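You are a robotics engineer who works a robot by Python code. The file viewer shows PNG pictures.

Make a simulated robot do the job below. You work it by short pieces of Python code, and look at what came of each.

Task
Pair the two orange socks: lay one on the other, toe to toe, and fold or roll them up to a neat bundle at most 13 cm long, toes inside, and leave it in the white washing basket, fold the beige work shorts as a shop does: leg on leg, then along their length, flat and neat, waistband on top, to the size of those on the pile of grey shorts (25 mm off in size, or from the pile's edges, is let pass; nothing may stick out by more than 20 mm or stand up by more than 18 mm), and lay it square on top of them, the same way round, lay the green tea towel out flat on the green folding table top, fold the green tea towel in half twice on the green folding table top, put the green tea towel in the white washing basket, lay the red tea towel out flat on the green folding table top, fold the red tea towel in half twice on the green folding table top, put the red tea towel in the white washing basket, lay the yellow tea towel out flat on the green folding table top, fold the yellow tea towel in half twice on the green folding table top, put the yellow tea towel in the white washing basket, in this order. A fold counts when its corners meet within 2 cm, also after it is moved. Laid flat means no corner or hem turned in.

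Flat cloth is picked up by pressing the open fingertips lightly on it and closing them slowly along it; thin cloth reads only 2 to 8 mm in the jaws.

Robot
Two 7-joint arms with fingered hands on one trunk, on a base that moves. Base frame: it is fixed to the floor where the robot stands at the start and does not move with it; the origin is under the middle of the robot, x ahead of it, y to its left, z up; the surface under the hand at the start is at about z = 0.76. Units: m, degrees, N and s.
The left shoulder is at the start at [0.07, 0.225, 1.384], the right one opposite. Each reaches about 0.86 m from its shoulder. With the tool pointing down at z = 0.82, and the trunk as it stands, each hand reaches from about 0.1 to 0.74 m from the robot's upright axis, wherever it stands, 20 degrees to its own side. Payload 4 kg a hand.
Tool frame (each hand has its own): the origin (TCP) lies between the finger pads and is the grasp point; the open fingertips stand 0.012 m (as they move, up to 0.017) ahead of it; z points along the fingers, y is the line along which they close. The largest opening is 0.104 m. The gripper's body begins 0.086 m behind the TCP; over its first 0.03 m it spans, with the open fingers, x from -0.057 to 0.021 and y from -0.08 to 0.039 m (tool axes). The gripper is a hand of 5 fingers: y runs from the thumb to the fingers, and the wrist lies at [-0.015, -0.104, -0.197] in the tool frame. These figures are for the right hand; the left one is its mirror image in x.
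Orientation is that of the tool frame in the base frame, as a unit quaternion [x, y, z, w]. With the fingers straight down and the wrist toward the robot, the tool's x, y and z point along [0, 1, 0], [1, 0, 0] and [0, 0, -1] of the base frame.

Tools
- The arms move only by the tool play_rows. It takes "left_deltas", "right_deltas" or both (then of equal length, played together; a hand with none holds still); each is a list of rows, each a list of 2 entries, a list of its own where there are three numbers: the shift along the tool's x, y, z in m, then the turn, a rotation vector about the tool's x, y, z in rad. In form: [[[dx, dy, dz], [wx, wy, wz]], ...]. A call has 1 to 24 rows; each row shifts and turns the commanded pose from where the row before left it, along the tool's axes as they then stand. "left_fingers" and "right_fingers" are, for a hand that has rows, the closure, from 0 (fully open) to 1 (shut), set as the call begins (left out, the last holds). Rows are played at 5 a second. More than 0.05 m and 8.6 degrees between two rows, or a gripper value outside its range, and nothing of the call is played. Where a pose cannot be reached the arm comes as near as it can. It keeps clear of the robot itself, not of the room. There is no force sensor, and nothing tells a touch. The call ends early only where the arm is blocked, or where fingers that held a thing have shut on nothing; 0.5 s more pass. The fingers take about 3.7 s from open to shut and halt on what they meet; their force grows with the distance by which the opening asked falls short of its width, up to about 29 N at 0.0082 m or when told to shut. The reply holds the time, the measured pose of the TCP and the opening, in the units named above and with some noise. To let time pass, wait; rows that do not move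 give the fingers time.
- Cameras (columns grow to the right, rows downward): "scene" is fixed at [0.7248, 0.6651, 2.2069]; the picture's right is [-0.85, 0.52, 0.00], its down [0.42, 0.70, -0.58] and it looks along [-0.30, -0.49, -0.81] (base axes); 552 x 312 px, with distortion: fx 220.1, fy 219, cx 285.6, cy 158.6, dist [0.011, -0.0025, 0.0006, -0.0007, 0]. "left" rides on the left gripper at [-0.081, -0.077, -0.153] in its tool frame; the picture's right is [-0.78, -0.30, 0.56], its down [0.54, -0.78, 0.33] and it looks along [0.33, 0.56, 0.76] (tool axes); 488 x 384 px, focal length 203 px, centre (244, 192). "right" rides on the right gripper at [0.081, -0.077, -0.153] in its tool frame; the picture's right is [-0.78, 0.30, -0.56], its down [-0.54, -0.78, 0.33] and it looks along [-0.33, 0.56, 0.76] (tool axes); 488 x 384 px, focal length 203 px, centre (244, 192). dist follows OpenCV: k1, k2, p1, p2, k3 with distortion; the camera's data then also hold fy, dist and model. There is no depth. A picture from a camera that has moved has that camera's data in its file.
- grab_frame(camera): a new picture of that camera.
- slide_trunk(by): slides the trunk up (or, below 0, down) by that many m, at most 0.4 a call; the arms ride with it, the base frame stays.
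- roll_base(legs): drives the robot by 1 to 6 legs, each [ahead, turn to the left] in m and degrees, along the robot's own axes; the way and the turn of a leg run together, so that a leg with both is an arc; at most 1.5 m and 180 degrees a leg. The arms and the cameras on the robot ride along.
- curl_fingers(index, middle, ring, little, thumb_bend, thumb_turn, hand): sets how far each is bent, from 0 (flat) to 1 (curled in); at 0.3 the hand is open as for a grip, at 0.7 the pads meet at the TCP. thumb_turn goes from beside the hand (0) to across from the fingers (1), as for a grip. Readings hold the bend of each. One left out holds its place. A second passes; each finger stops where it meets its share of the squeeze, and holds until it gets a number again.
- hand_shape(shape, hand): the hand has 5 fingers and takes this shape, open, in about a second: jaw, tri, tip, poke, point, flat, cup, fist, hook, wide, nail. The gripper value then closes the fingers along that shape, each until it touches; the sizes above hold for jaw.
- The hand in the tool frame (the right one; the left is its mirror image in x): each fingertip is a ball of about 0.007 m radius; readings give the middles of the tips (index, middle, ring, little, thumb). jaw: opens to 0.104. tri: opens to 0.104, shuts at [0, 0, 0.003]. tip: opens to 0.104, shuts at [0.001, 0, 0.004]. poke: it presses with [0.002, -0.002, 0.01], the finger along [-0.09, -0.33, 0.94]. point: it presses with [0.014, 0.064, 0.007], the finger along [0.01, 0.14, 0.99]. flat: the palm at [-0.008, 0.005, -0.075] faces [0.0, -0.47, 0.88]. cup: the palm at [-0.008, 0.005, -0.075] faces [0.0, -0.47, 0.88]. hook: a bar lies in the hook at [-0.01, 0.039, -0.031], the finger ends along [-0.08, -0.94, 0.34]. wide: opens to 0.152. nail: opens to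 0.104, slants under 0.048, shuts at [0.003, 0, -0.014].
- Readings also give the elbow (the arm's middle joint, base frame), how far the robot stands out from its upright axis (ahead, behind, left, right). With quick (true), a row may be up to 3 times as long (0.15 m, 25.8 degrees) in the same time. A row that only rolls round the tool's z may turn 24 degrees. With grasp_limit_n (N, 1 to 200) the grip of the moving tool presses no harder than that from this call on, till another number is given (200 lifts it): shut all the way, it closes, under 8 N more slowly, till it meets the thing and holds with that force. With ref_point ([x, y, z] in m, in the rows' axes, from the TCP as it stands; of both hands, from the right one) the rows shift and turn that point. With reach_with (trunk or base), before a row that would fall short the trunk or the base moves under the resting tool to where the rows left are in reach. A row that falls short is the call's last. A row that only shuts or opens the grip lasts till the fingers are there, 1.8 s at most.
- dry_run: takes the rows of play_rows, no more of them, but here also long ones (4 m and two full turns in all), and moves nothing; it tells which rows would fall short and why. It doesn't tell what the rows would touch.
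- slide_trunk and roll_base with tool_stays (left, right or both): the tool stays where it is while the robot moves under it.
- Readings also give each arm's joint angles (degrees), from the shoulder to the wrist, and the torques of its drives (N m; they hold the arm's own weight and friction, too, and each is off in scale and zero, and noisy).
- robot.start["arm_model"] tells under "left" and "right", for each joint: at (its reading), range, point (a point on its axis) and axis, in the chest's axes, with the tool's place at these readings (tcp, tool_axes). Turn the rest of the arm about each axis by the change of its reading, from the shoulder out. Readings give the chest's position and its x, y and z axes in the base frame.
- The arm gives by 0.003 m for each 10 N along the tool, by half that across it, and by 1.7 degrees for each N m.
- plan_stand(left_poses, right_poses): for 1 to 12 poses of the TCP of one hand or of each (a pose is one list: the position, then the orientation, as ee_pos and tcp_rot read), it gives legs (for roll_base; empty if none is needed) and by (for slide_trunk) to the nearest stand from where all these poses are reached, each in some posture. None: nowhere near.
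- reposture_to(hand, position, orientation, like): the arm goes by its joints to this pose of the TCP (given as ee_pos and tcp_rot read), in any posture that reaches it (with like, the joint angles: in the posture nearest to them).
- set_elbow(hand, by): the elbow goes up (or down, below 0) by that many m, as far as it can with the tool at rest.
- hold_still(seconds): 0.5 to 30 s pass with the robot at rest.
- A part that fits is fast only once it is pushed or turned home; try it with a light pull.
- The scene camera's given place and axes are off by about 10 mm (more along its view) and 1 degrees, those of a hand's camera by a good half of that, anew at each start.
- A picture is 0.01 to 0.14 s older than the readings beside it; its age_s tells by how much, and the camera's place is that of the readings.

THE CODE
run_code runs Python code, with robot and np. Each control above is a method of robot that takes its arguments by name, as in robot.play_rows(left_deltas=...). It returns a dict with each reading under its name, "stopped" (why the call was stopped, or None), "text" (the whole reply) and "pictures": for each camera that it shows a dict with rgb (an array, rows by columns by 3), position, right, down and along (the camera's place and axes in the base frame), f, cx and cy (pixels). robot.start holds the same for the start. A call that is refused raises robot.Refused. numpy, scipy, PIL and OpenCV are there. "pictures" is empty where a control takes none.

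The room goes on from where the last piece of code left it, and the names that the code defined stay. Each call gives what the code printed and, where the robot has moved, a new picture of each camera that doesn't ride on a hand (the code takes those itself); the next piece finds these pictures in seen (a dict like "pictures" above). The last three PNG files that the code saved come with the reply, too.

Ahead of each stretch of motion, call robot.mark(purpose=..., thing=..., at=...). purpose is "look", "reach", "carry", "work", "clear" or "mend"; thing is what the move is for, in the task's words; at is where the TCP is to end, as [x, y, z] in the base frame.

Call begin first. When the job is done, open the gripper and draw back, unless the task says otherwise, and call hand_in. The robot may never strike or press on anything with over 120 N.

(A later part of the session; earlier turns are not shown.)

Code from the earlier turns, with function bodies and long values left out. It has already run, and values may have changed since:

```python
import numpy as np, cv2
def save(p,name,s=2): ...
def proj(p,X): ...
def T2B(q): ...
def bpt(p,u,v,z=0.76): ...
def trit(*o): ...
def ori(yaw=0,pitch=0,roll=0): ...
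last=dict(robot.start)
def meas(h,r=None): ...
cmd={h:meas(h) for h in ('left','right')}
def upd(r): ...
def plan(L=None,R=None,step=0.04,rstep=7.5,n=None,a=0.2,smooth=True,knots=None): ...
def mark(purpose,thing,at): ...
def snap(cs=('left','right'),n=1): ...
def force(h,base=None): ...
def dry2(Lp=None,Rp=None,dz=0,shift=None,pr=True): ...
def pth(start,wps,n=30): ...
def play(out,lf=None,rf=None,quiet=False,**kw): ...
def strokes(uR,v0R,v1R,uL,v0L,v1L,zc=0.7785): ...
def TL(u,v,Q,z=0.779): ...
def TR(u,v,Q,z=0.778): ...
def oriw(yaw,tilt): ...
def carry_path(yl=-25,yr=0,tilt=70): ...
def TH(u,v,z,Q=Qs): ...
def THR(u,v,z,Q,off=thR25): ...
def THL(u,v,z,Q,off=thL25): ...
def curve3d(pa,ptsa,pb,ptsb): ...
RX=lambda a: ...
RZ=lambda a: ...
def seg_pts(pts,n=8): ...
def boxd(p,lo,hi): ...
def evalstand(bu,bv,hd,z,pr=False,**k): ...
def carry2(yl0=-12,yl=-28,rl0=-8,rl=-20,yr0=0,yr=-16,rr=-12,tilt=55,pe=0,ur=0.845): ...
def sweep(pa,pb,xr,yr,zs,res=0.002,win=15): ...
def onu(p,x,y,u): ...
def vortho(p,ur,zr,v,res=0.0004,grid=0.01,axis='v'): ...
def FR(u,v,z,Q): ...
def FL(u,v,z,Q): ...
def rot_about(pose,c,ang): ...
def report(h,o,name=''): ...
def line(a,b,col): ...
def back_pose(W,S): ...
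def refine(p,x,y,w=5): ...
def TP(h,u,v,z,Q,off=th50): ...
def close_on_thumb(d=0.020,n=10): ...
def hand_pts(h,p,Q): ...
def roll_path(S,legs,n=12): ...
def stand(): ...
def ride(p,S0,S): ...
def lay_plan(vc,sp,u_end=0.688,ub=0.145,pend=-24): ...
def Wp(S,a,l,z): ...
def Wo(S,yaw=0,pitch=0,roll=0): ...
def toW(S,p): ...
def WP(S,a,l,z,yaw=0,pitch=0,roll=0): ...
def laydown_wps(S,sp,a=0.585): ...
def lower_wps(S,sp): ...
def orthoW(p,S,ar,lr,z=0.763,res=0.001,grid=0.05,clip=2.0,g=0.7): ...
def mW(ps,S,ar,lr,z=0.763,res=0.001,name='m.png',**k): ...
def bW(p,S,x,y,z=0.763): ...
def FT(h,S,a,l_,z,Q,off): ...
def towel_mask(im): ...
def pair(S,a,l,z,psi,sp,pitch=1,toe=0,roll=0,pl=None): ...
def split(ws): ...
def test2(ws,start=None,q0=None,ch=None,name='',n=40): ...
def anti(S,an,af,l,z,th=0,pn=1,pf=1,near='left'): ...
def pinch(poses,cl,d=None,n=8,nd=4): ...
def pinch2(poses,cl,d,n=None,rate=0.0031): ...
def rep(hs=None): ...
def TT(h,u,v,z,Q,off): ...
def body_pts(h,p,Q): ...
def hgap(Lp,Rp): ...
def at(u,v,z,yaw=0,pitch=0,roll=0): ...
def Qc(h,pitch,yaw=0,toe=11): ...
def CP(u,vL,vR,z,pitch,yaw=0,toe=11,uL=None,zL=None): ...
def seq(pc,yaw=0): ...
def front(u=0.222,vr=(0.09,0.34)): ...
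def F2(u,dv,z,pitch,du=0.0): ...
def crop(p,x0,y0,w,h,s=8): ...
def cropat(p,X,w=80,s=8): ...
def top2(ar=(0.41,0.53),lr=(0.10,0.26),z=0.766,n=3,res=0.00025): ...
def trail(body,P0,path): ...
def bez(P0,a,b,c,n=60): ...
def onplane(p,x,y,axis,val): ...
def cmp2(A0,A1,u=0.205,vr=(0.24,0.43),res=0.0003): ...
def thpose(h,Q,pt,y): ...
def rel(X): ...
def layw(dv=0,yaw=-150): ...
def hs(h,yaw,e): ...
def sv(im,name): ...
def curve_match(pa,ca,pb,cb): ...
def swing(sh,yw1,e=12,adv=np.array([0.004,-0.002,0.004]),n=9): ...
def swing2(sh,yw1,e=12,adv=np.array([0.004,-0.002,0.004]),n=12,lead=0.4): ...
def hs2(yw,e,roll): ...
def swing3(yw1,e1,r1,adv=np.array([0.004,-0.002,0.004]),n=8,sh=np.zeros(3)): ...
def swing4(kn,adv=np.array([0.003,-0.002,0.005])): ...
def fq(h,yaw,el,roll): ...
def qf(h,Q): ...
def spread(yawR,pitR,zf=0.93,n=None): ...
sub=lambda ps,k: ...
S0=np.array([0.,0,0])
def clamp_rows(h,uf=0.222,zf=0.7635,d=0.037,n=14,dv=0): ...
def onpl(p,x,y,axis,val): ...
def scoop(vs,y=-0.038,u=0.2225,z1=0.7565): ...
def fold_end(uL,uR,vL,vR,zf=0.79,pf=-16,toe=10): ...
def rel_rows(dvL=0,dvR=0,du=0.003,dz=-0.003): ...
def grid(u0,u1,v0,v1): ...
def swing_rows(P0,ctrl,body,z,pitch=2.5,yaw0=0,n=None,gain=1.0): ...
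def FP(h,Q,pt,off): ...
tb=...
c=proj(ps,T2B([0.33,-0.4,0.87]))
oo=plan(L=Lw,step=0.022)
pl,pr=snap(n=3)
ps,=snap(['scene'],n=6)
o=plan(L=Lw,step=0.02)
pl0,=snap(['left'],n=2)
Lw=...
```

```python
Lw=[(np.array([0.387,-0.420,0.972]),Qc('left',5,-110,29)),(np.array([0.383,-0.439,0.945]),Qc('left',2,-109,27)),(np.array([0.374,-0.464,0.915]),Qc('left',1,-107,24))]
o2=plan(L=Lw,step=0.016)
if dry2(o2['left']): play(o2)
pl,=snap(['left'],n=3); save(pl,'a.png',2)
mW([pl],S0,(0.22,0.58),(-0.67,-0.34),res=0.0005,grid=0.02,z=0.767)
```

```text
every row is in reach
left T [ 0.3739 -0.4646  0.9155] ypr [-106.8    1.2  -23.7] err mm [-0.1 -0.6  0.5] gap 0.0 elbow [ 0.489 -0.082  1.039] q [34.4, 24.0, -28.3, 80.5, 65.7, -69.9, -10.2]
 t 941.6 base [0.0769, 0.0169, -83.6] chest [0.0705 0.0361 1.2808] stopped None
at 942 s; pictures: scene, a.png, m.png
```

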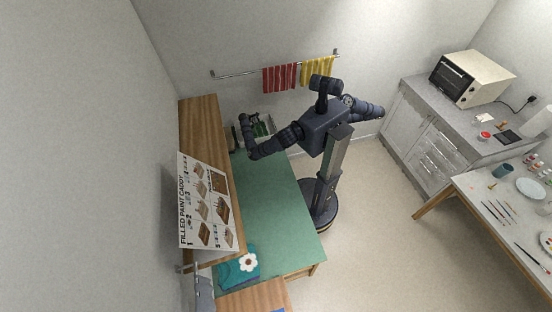

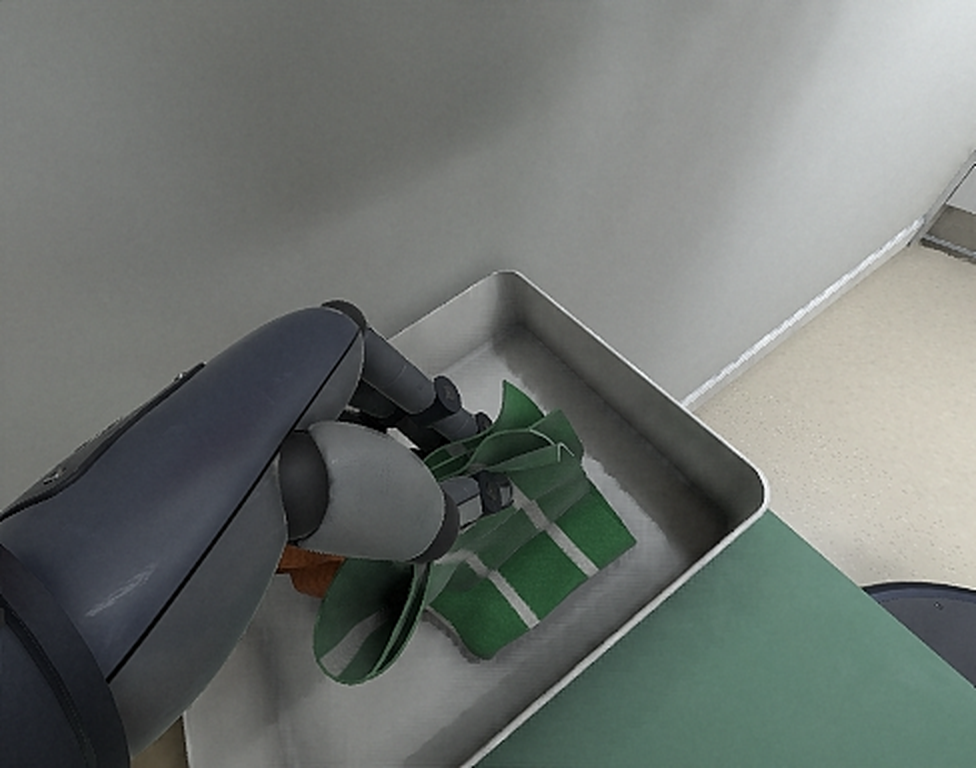

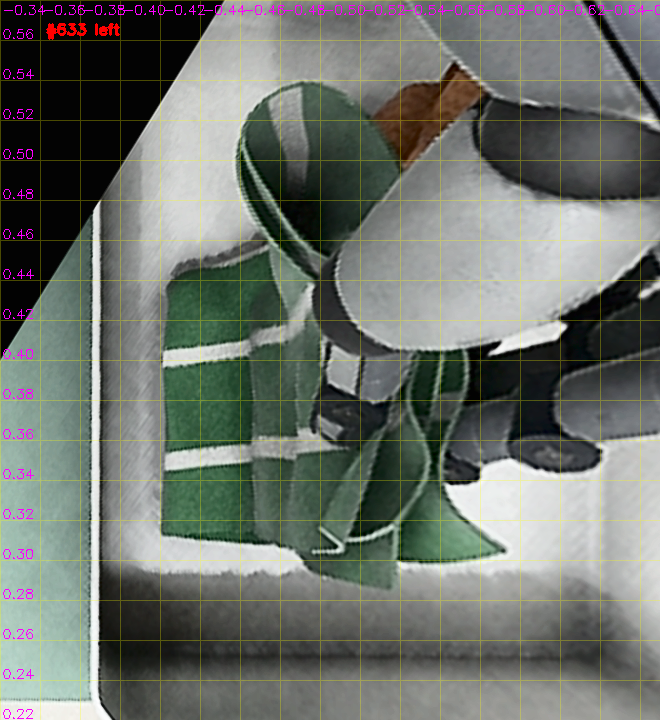

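```python
mark('carry','green tea towel',[0.327,-0.576,0.805])
Lw=[(np.array([0.358,-0.505,0.875]),Qc('left',1,-103,20)),(np.array([0.340,-0.547,0.835]),Qc('left',3,-100,15)),(np.array([0.328,-0.576,0.805]),Qc('left',6,-98,10))]
o2=plan(L=Lw,step=0.018)
if dry2(o2['left']): play(o2)
pl,=snap(['left'],n=3); save(pl,'a.png',2)
ps,=snap(['scene'],n=6); sv(crop(ps,int(c[0])-40,int(c[1])-35,80,70,12),'b.png')
```

```text
every row is in reach
left T [ 0.3285 -0.5766  0.8052] ypr [-98.    5.9  -9.8] err mm [ 0.5 -0.6  0.2] gap 0.0 elbow [ 0.402 -0.155  1.04 ] q [40.3, 5.2, -36.5, 50.3, 43.2, -41.8, -10.5]
 t 944.7 base [0.0769, 0.0169, -83.6] chest [0.0703 0.0361 1.2808] stopped None
at 945 s; pictures: scene, a.png, b.png
```

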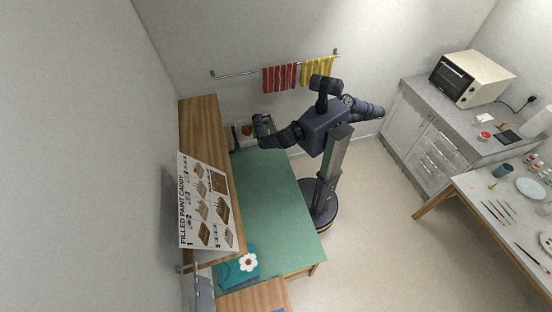

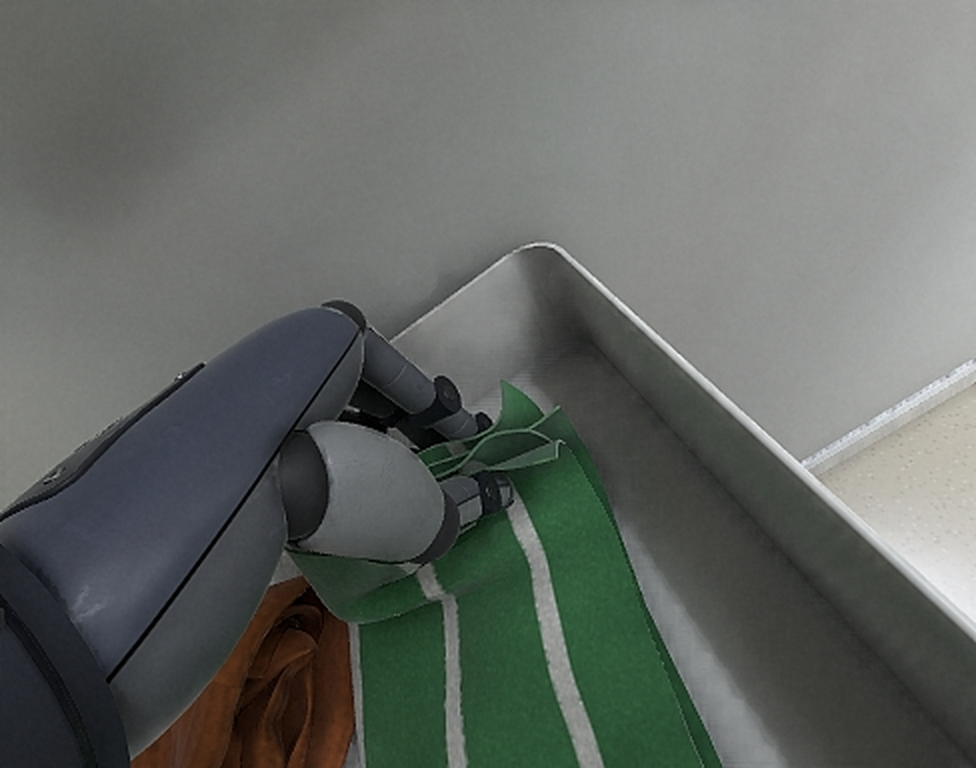

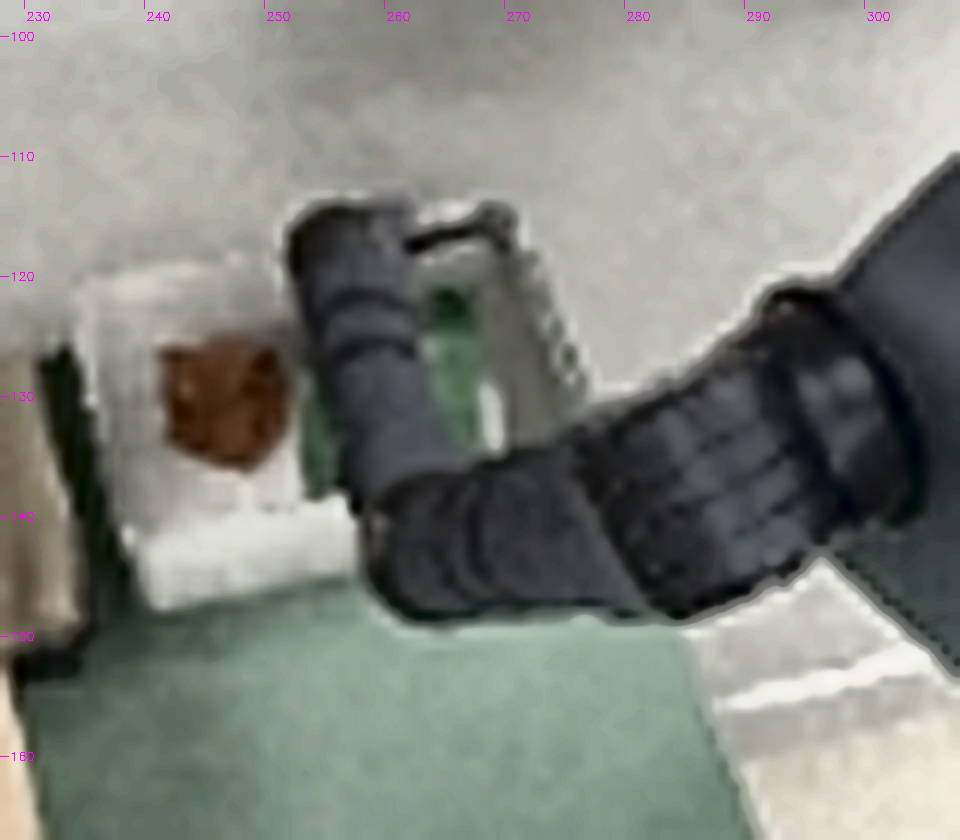

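```python
p,Q=cmd['left']
mark('clear','green tea towel',[0.33,-0.55,0.92])
Lw=[(p+[0,-0.004,0.004],Q),(p+[-0.002,-0.013,0.022],Q),(p+[-0.002,-0.014,0.05],Qc('left',8,-96,8))]
o=plan(L=Lw,n=10,knots=[0,0.4,0.72,1])
if dry2(o['left']): play(o,lf=0.66)
pl,=snap(['left'],n=4); save(pl,'a.png',2); sv(crop(pl,200,170,130,120,8),'b.png')
```

```text
every row is in reach
left T [ 0.3268 -0.5901  0.8556] ypr [-95.8   8.2  -8. ] err mm [ 0.8 -0.1  0.6] gap 0.0364 elbow [ 0.408 -0.155  1.042] q [40.8, 6.1, -36.3, 59.3, 35.4, -46.3, -0.8]
 t 947.8 base [0.0769, 0.0169, -83.6] chest [0.0704 0.0362 1.2808] stopped None
at 948 s; pictures: scene, a.png, b.png
```

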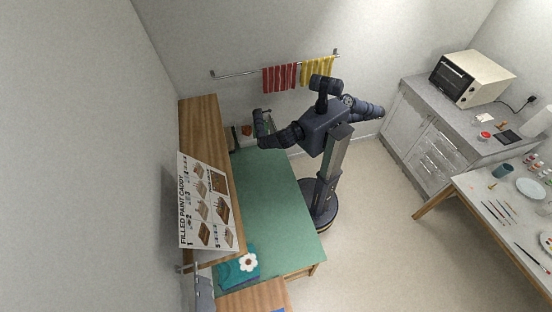

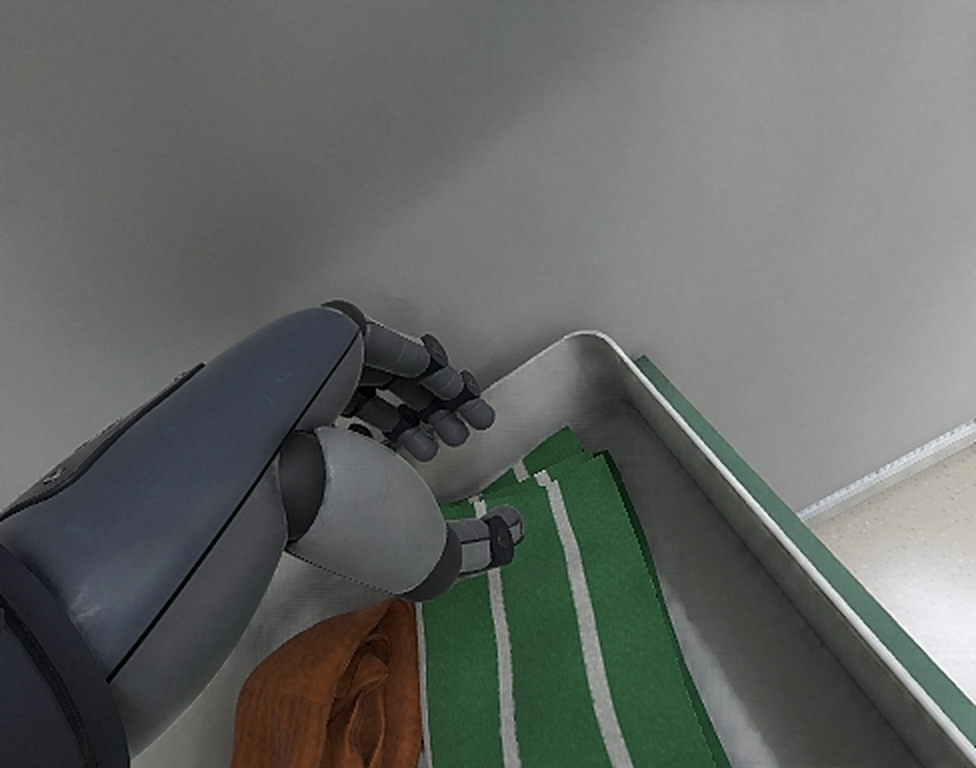

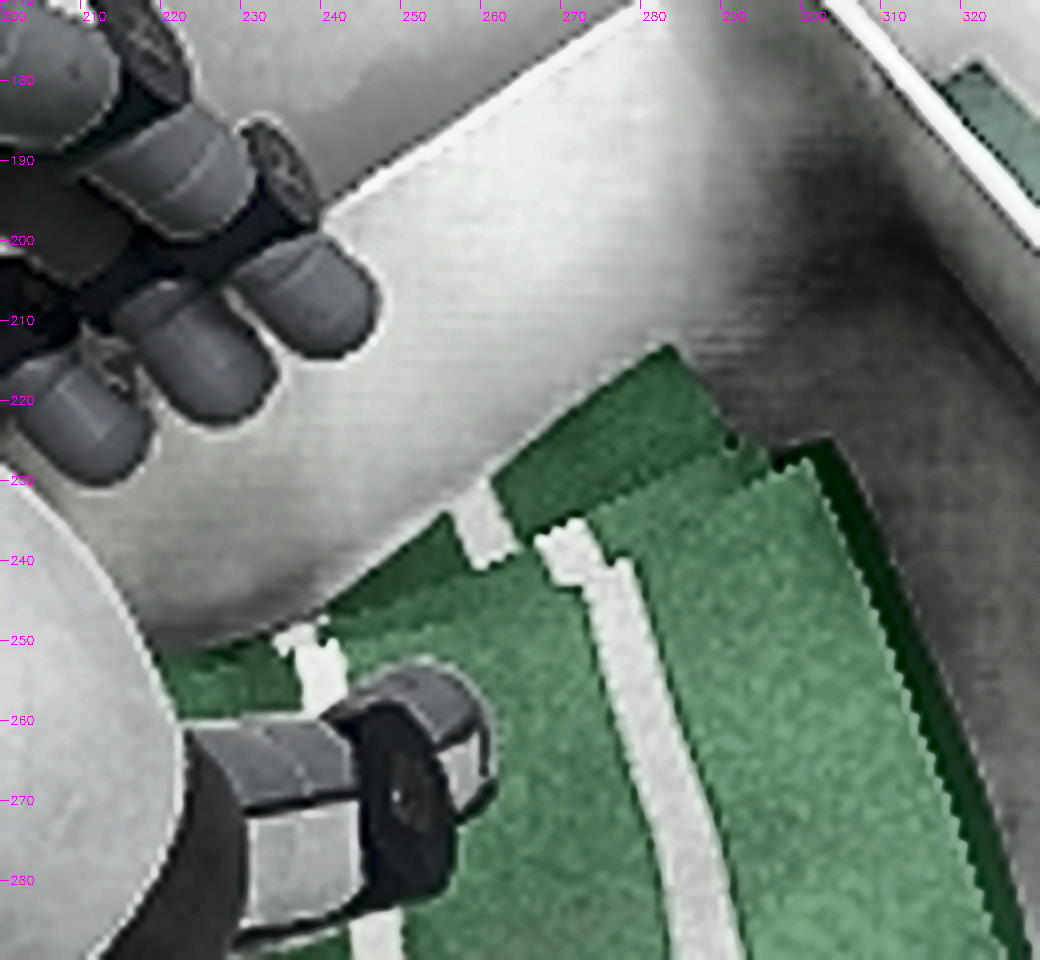

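```python
pl_a=pl
for k,a in {'bottom':(283.5,213),'2nd':(304,225),'3rd':(292,225.5),'top':(301,228)}.items(): print(k,bpt(pl,*a,0.768).round(4))
o=plan(L=[(np.array([0.335,-0.575,0.885]),Qc('left',6,-94,8)),(np.array([0.375,-0.52,0.91]),Qc('left',0,-92,8))],step=0.025)
if dry2(o['left']): play(o)
pl,=snap(['left'],n=6); save(pl,'a.png',2)
c2=proj(pl,T2B([0.29,-0.61,0.77])).astype(int); sv(crop(pl,c2[0]-40,c2[1]-35,80,70,12),'b.png')
mW([pl],S0,(0.24,0.50),(-0.67,-0.38),res=0.0004,grid=0.02,z=0.768)
```

```text
bottom [ 0.2927 -0.643   0.768 ]
2nd [ 0.2793 -0.6132  0.768 ]
3rd [ 0.2919 -0.6211  0.768 ]
top [ 0.2843 -0.6119  0.768 ]
   every row is in reach
left T [ 0.3755 -0.5194  0.9097] ypr [-91.8   0.1  -7.8] err mm [ 0.5  0.6 -0.3] gap 0.0364 elbow [ 0.457 -0.115  1.037] q [37.3, 16.5, -32.9, 81.4, 34.7, -67.7, 9.5]
 t 949.5 base [0.0769, 0.0169, -83.6] chest [0.0703 0.0362 1.2808] stopped None
at 950 s; pictures: scene, a.png, b.png, m.png
```

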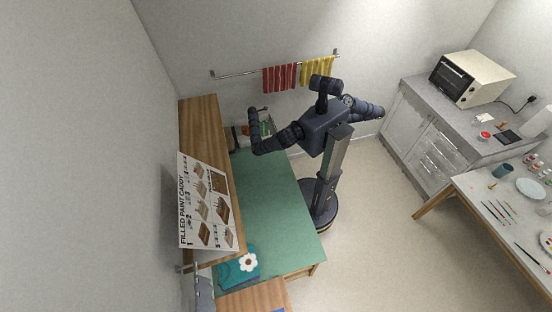

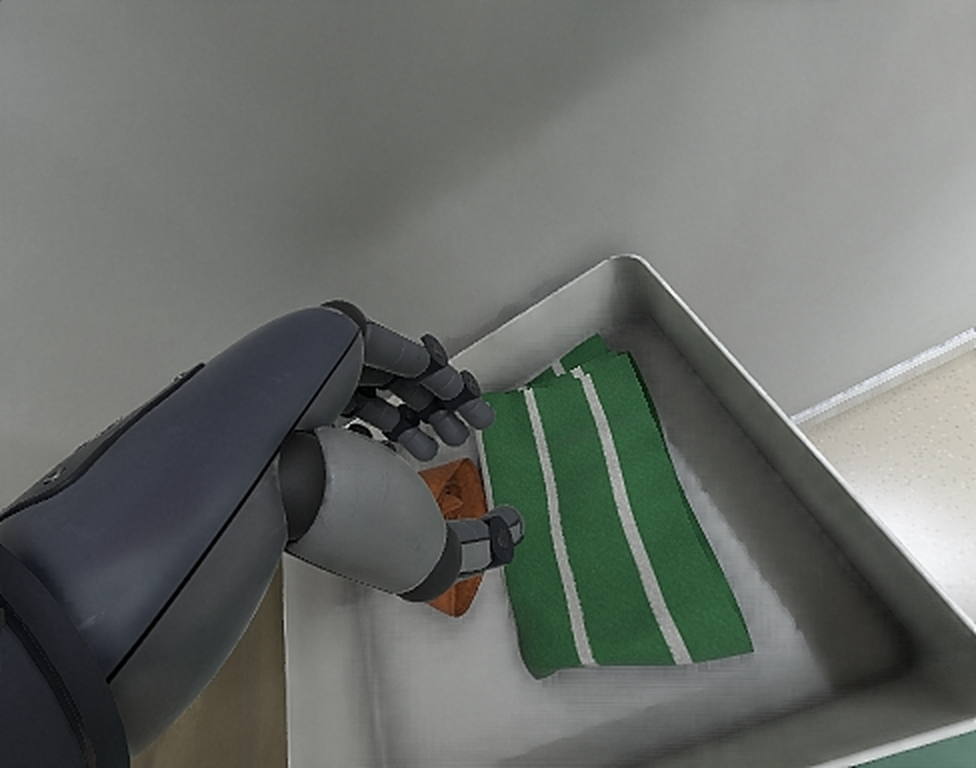

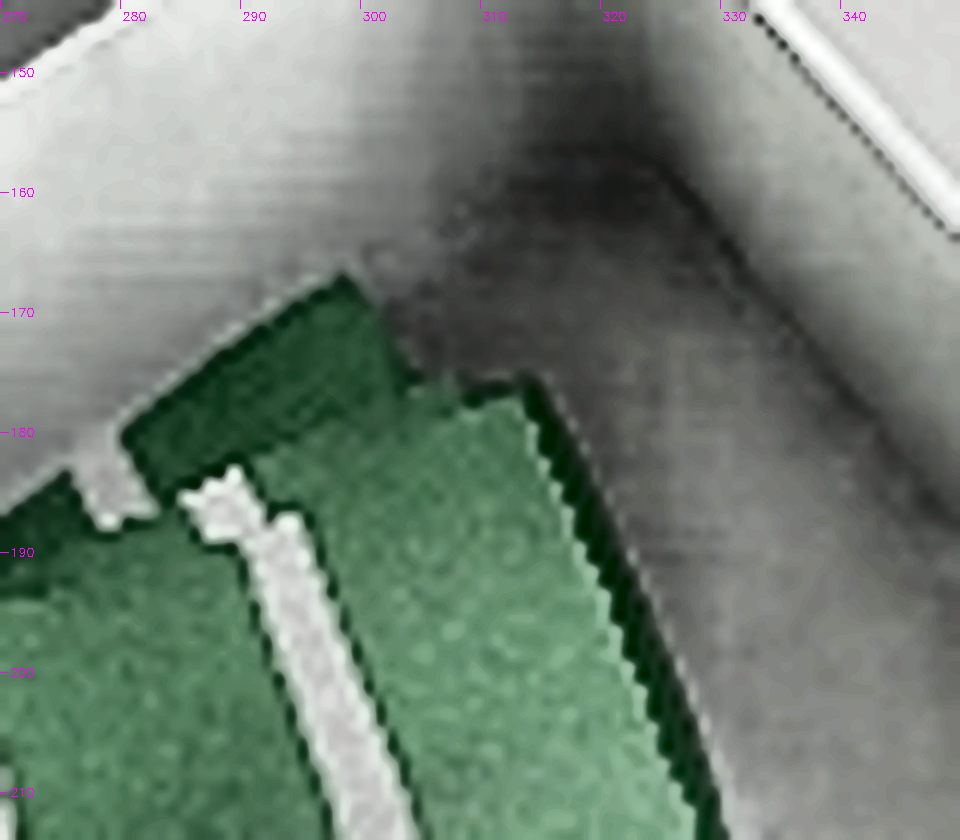

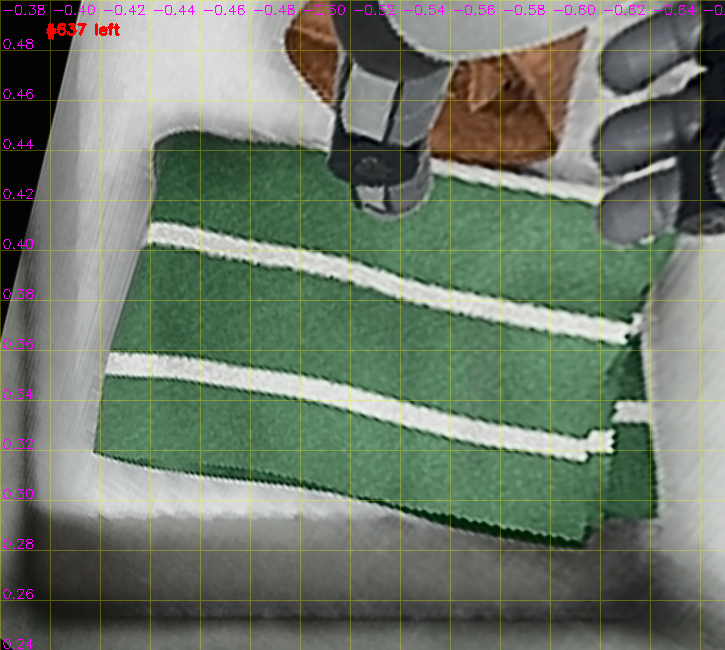

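```python
for k,(a,b) in {'bottom':((283.5,213),(298.7,166.7)),'2nd':((304,225),(314.5,175.3)),'top':((301,228),(313,177)),'bstripe':((258.5,231.5),(278,180.5)),'tstripe':((276,241),(292.5,188))}.items():
    print(k,*trit((pl_a,*a),(pl,*b)))
for a in ((313,178),(317,188),(321,196),(325,206),(328,213)): print('top edge',bpt(pl,*a,0.771).round(4))
for a in ((315,176),(320,185),(324,194),(328,204),(331,213)): print('2nd edge',bpt(pl,*a,0.766).round(4))
print('wall/floor',bpt(pl,324,157,0.765),bpt(pl_a,311,193,0.765))
```

```text
bottom [ 0.2929 -0.6445  0.7656] [0.0001, 0.0001]
2nd [ 0.2795 -0.6183  0.759 ] [0.0003, 0.0003]
top [ 0.2842 -0.6111  0.7699] [0.0001, 0.0001]
bstripe [ 0.3338 -0.6397  0.7685] [0.0004, 0.0004]
tstripe [ 0.3199 -0.618   0.761 ] [0.0003, 0.0003]
top edge [ 0.2853 -0.609   0.771 ]
top edge [ 0.2889 -0.5908  0.771 ]
top edge [ 0.2908 -0.5764  0.771 ]
top edge [ 0.2941 -0.56    0.771 ]
top edge [ 0.2961 -0.549   0.771 ]
2nd edge [ 0.2805 -0.6131  0.766 ]
2nd edge [ 0.2823 -0.5952  0.766 ]
2nd edge [ 0.2851 -0.579   0.766 ]
2nd edge [ 0.2886 -0.5625  0.766 ]
2nd edge [ 0.2923 -0.5487  0.766 ]
wall/floor [ 0.2518 -0.6356  0.765 ] [ 0.2488 -0.6481  0.765 ]
at 950 s; pictures: none, as the robot has not moved
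```

```python
mark('mend','green tea towel',[0.288,-0.59,0.775])
r=upd(robot.hand_shape(shape='poke',hand='left')); ftP=np.array(last['left_fingertips']); print(ftP)
Qp=ori(-92,22); iP=ftP[0]
Lw=[FP('left',Qp,[0.315,-0.565,0.85],iP),FP('left',Qp,[0.289,-0.586,0.80],iP),FP('left',Qp,[0.2875,-0.588,0.780],iP)]
o=plan(L=Lw,step=0.025)
if dry2(o['left']+[FP('left',Qp,[0.2885,-0.613,0.768],iP)]): play(o)
pl,=snap(['left'],n=5); save(pl,'a.png',2); sv(crop(pl,200,180,110,100,9),'b.png')
```

```text
[[-0.0035 -0.0006  0.0036]
 [ 0.0095 -0.0043 -0.0413]
 [ 0.0252 -0.0075 -0.0522]
 [ 0.038  -0.008  -0.0565]
 [-0.0153  0.0015 -0.0371]]
   every row is in reach
left T [ 0.2914 -0.5873  0.7839] ypr [-92.   21.9  -0.1] err mm [0.4 0.  0.3] gap 0.0 elbow [ 0.352 -0.118  0.999] q [28.7, -0.8, -34.8, 55.4, 1.1, -22.2, 16.9]
 t 954.0 base [0.0769, 0.0169, -83.6] chest [0.0703 0.0361 1.2808] stopped None
at 954 s; pictures: scene, a.png, b.png
```

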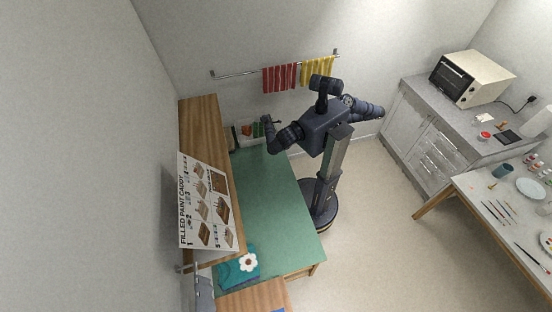

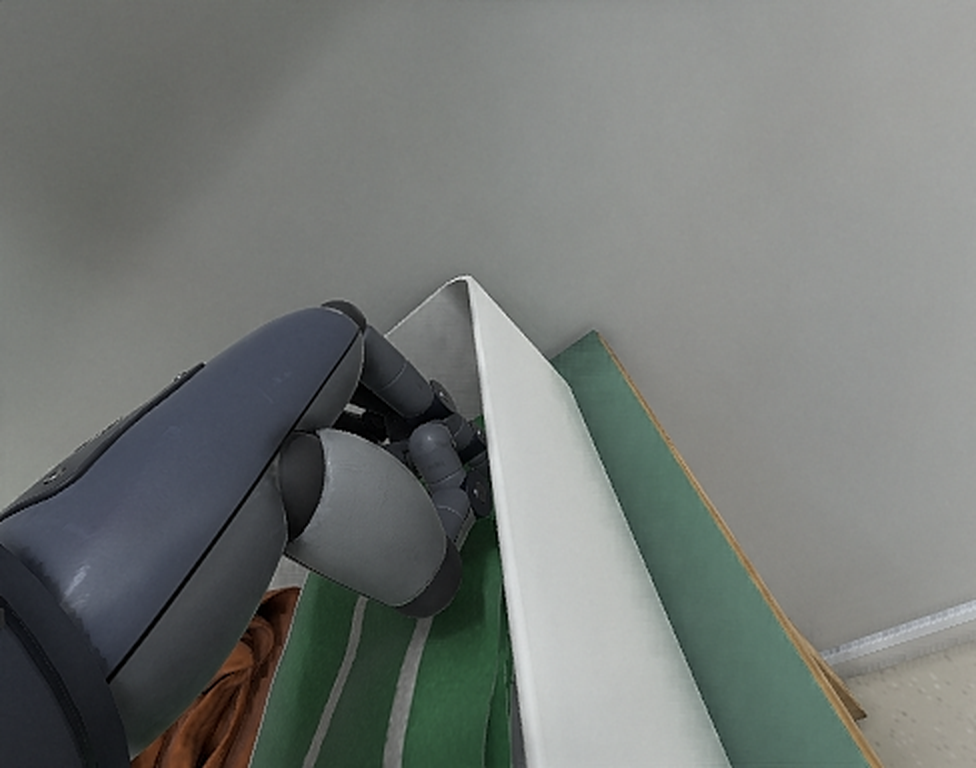

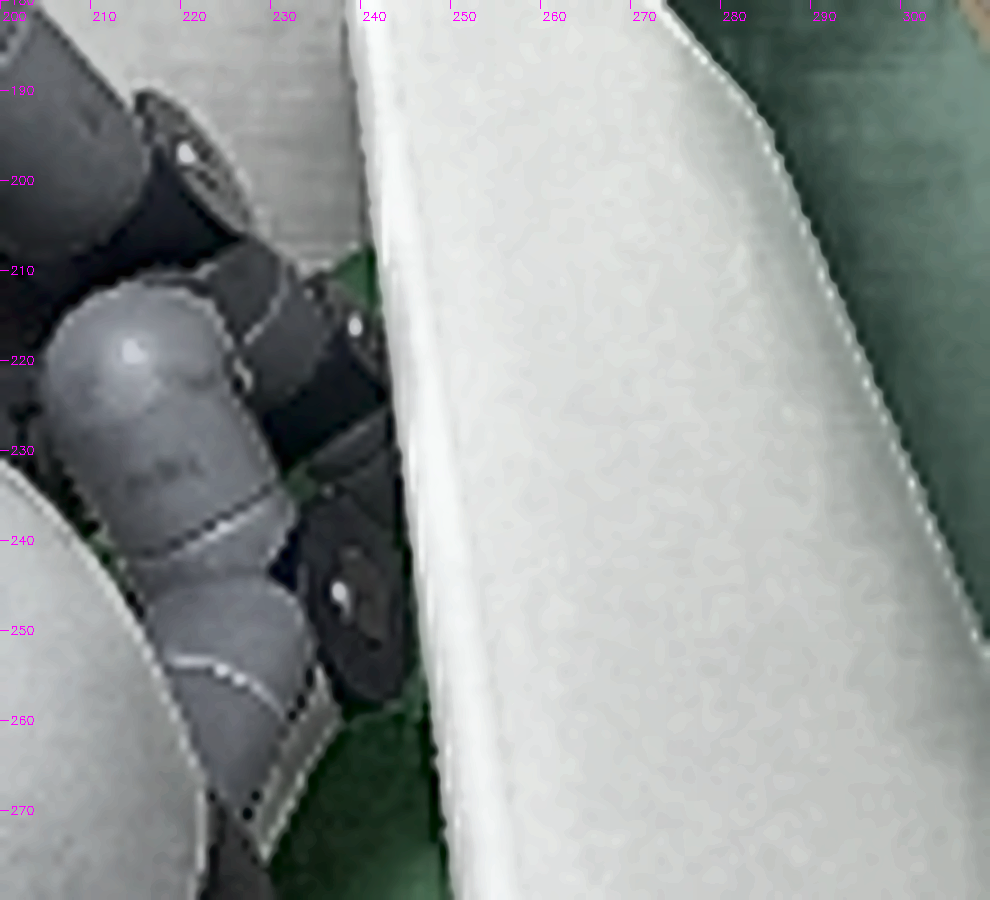

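```python
tb['left']=np.array(last['left_joint torques'])
play(plan(L=[FP('left',Qp,[0.2875,-0.588,0.7692],iP)],n=3),quiet=True); rep(['left'])
F=force('left',tb['left']); dzm=(meas('left')[0]-cmd['left'][0])[2]
if dzm<0.0012:
    play(plan(L=[(cmd['left'][0]+[0,0,-0.0015],Qp)],n=1),quiet=True); rep(['left'])
```

```text
left F [-0.7 -2.6 -5. ] dz mm 2.8 [[0.2899, -0.5895, 0.7734], [0.3015, -0.5665, 0.8183], [0.285, -0.5694, 0.8117]]
at 955 s; pictures: scene
```

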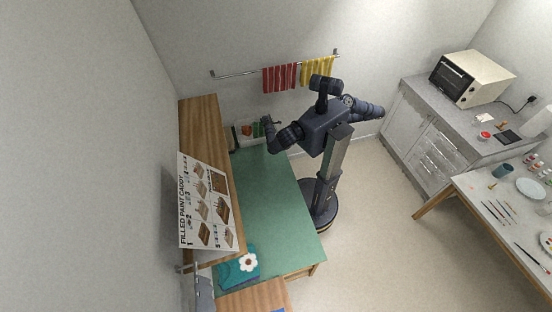

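```python
p=cmd['left'][0]
play(plan(L=[(p+[-0.001,-0.025,0.0003],Qp)],n=5),quiet=True); rep(['left'])
p=cmd['left'][0]
o=plan(L=[(p+[0,0.001,0.015],Qp),(np.array([0.32,-0.59,0.845]),Qc('left',15,-92,6)),(np.array([0.35,-0.555,0.875]),Qc('left',6,-92,8))],step=0.025)
if dry2(o['left']): play(o)
pl,=snap(['left'],n=6); save(pl,'a.png',2)
c2=proj(pl,T2B([0.29,-0.62,0.77])).astype(int); sv(crop(pl,c2[0]-40,c2[1]-35,80,70,12),'b.png')
mW([pl],S0,(0.24,0.50),(-0.67,-0.38),res=0.0004,grid=0.02,z=0.768)
```

```text
left F [  0.1 -17.4 -13. ] dz mm 2.5 [[0.288, -0.612, 0.7716], [0.3005, -0.591, 0.8182], [0.284, -0.5939, 0.8116]]
   every row is in reach
left T [ 0.3505 -0.5548  0.8753] ypr [-92.    6.1  -7.9] err mm [0.5 0.2 0.3] gap 0.0 elbow [ 0.472 -0.13   1.059] q [43.4, 19.0, -50.6, 72.8, 38.2, -48.7, 18.5]
 t 958.4 base [0.0769, 0.0169, -83.6] chest [0.0703 0.0361 1.2808] stopped None
at 958 s; pictures: scene, a.png, b.png, m.png
```

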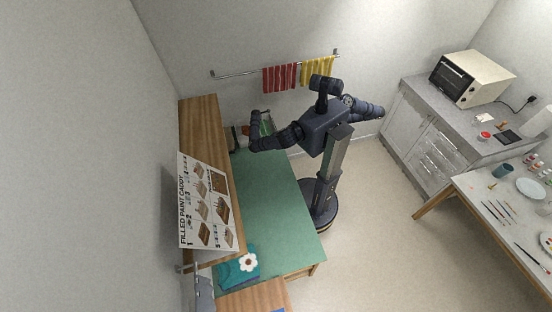

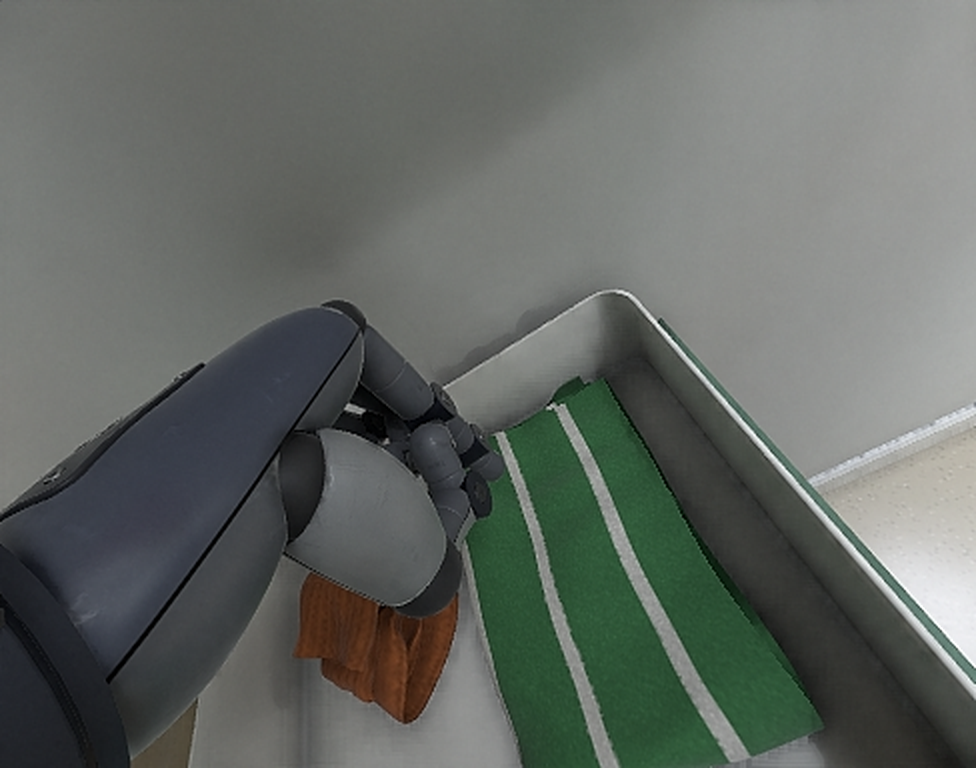

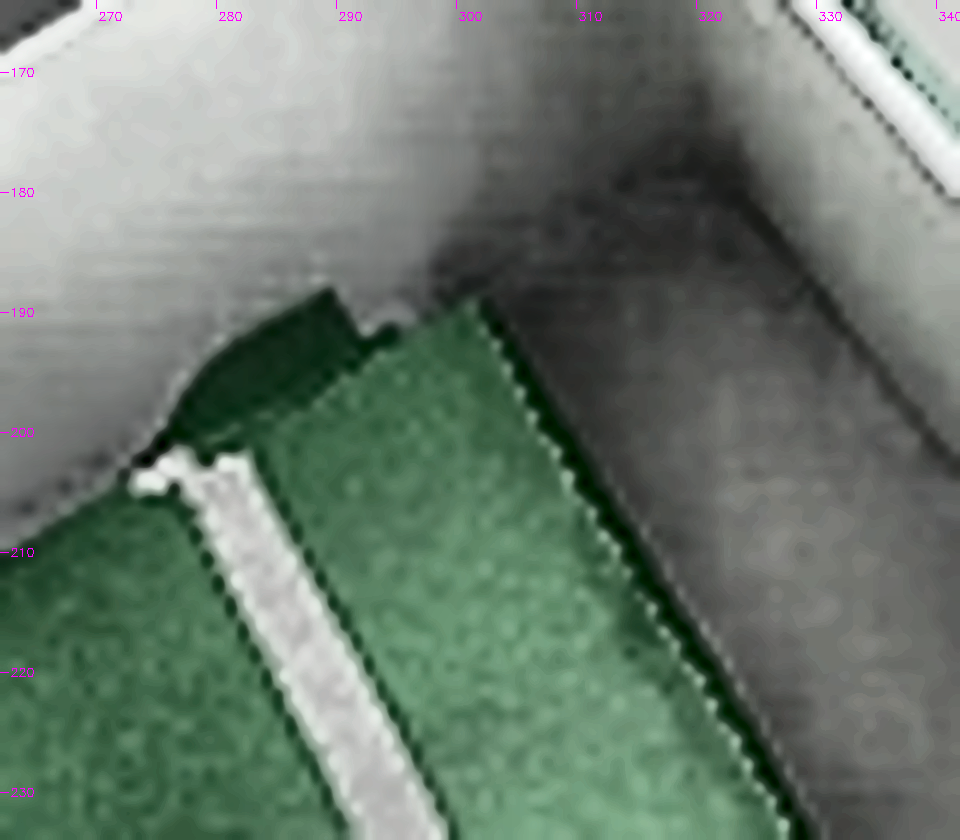

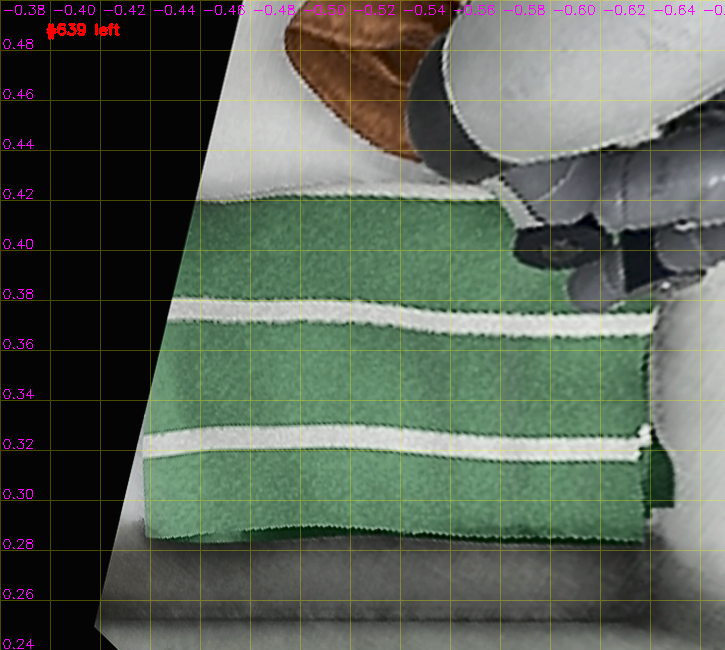

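```python
pl_a=pl
o=plan(L=[(np.array([0.39,-0.50,0.885]),Qc('left',6,-100,8))],step=0.025)
if dry2(o['left']): play(o,quiet=True)
pl,=snap(['left'],n=8); save(pl,'a.png',2)
c2=proj(pl,T2B([0.29,-0.635,0.77])).astype(int); sv(crop(pl,c2[0]-30,c2[1]-22,56,48,18),'b.png')
```

```text
every row is in reach
at 959 s; pictures: scene, a.png, b.png
```

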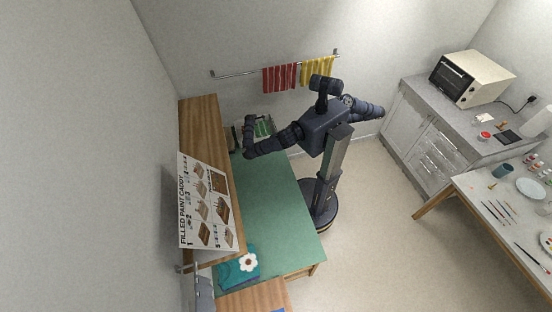

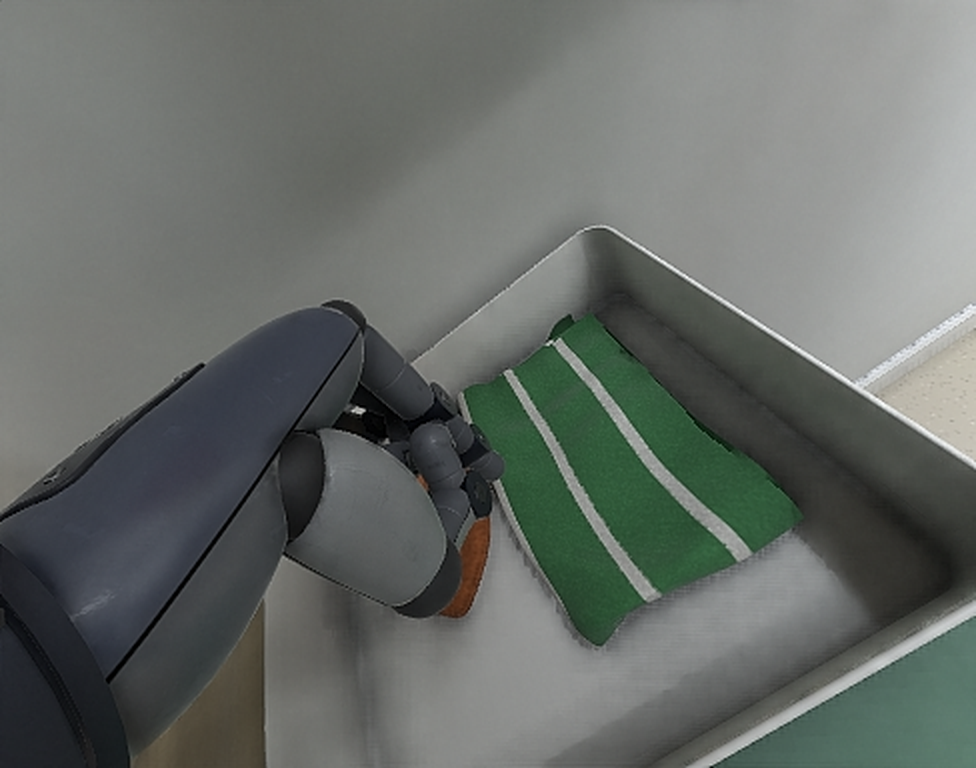

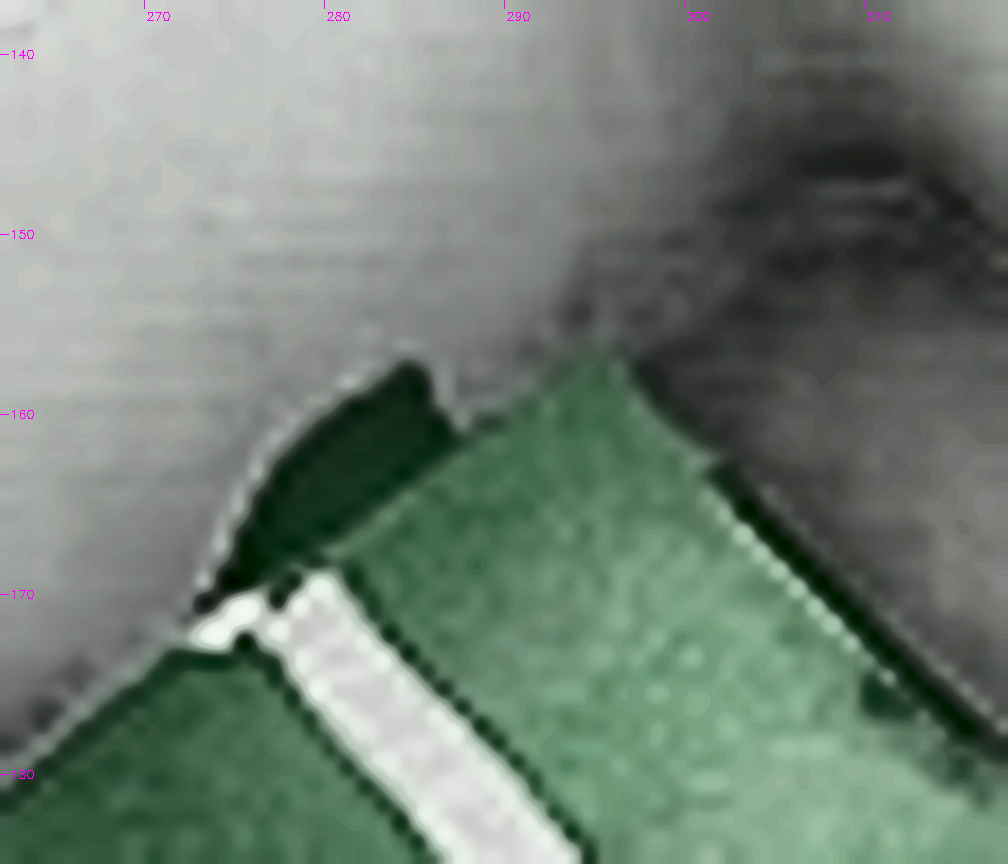

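```python
C={}
for k,(a,b) in {'bottom':((289.5,188),(285,157)),'top':((301.5,189),(295.3,156)),'tstripe':((281,202.3),(279.3,169.3))}.items():
    C[k],e=trit((pl_a,*a),(pl,*b)); print(k,C[k],e)
print(np.linalg.norm(C['bottom']-C['top']),'second',bpt(pl_a,303,190,0.765))
mW([pl],S0,(0.24,0.50),(-0.67,-0.38),res=0.0004,grid=0.02,z=0.768)
```

```text
bottom [ 0.2973 -0.6413  0.7795] [0.0003, 0.0003]
top [ 0.2841 -0.6312  0.7773] [0.0004, 0.0004]
tstripe [ 0.3175 -0.6283  0.7784] [0.0004, 0.0004]
0.016789421254100725 second [ 0.2823 -0.6364  0.765 ]
at 959 s; pictures: m.png
```

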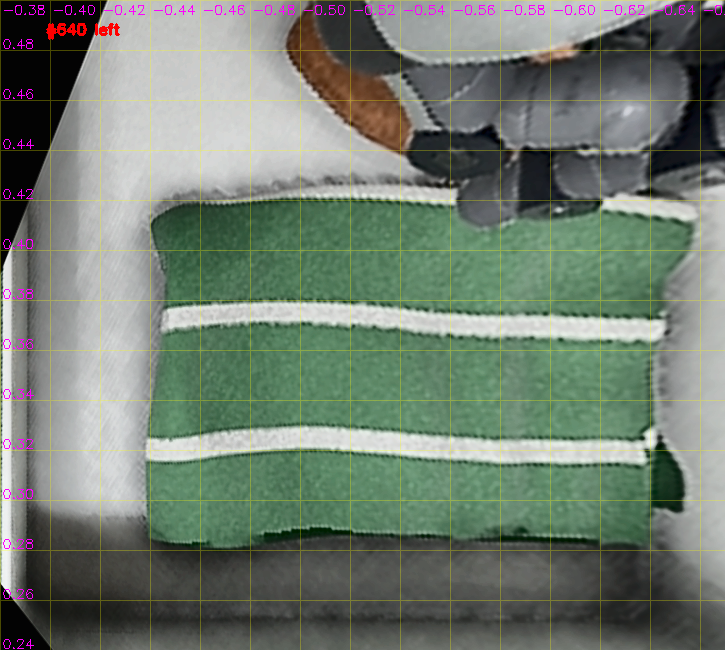

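```python
print('basket corner',bpt(pl_a,323,179,0.765),bpt(pl,313,147,0.765))
Qp=ori(-92,18)
Lw=[FP('left',Qp,[0.325,-0.565,0.845],iP),FP('left',Qp,[0.287,-0.602,0.80],iP),FP('left',Qp,[0.2845,-0.606,0.780],iP)]
o=plan(L=Lw,step=0.025)
mark('mend','green tea towel',[0.297,-0.606,0.772])
if dry2(o['left']):
    play(o,quiet=True); tb['left']=np.array(last['left_joint torques'])
    play(plan(L=[FP('left',Qp,[0.2845,-0.606,0.7695],iP)],n=2),quiet=True); rep(['left'])
    play(plan(L=[(cmd['left'][0]+[0.0125,-0.001,0.0008],Qp)],n=3),quiet=True); rep(['left'])
    p=cmd['left'][0]
    o=plan(L=[(p+[0,0.001,0.015],Qp),(np.array([0.325,-0.585,0.845]),Qc('left',13,-92,6)),(np.array([0.35,-0.555,0.875]),Qc('left',6,-92,8))],step=0.025)
    play(o,quiet=True)
pl_b=pl_a
pl,=snap(['left'],n=6)
sv(np.hstack([crop(q,268,170,50,50,14) for q in (pl_b,pl)]),'b.png')
mW([pl],S0,(0.24,0.50),(-0.67,-0.38),res=0.0004,grid=0.02,z=0.772)
```

```text
basket corner [ 0.2512 -0.6357  0.765 ] [ 0.2507 -0.6347  0.765 ]
   every row is in reach
left F [-0.   4.3 -0.5] dz mm 2.9 [[0.2866, -0.6067, 0.7731], [0.2979, -0.5878, 0.8201], [0.2815, -0.5901, 0.8132]]
left F [ 2.3 -0.5 -2.6] dz mm 2.0 [[0.2973, -0.6092, 0.7734], [0.3096, -0.5893, 0.8199], [0.2931, -0.5916, 0.8131]]
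at 966 s; pictures: scene, b.png, m.png
```

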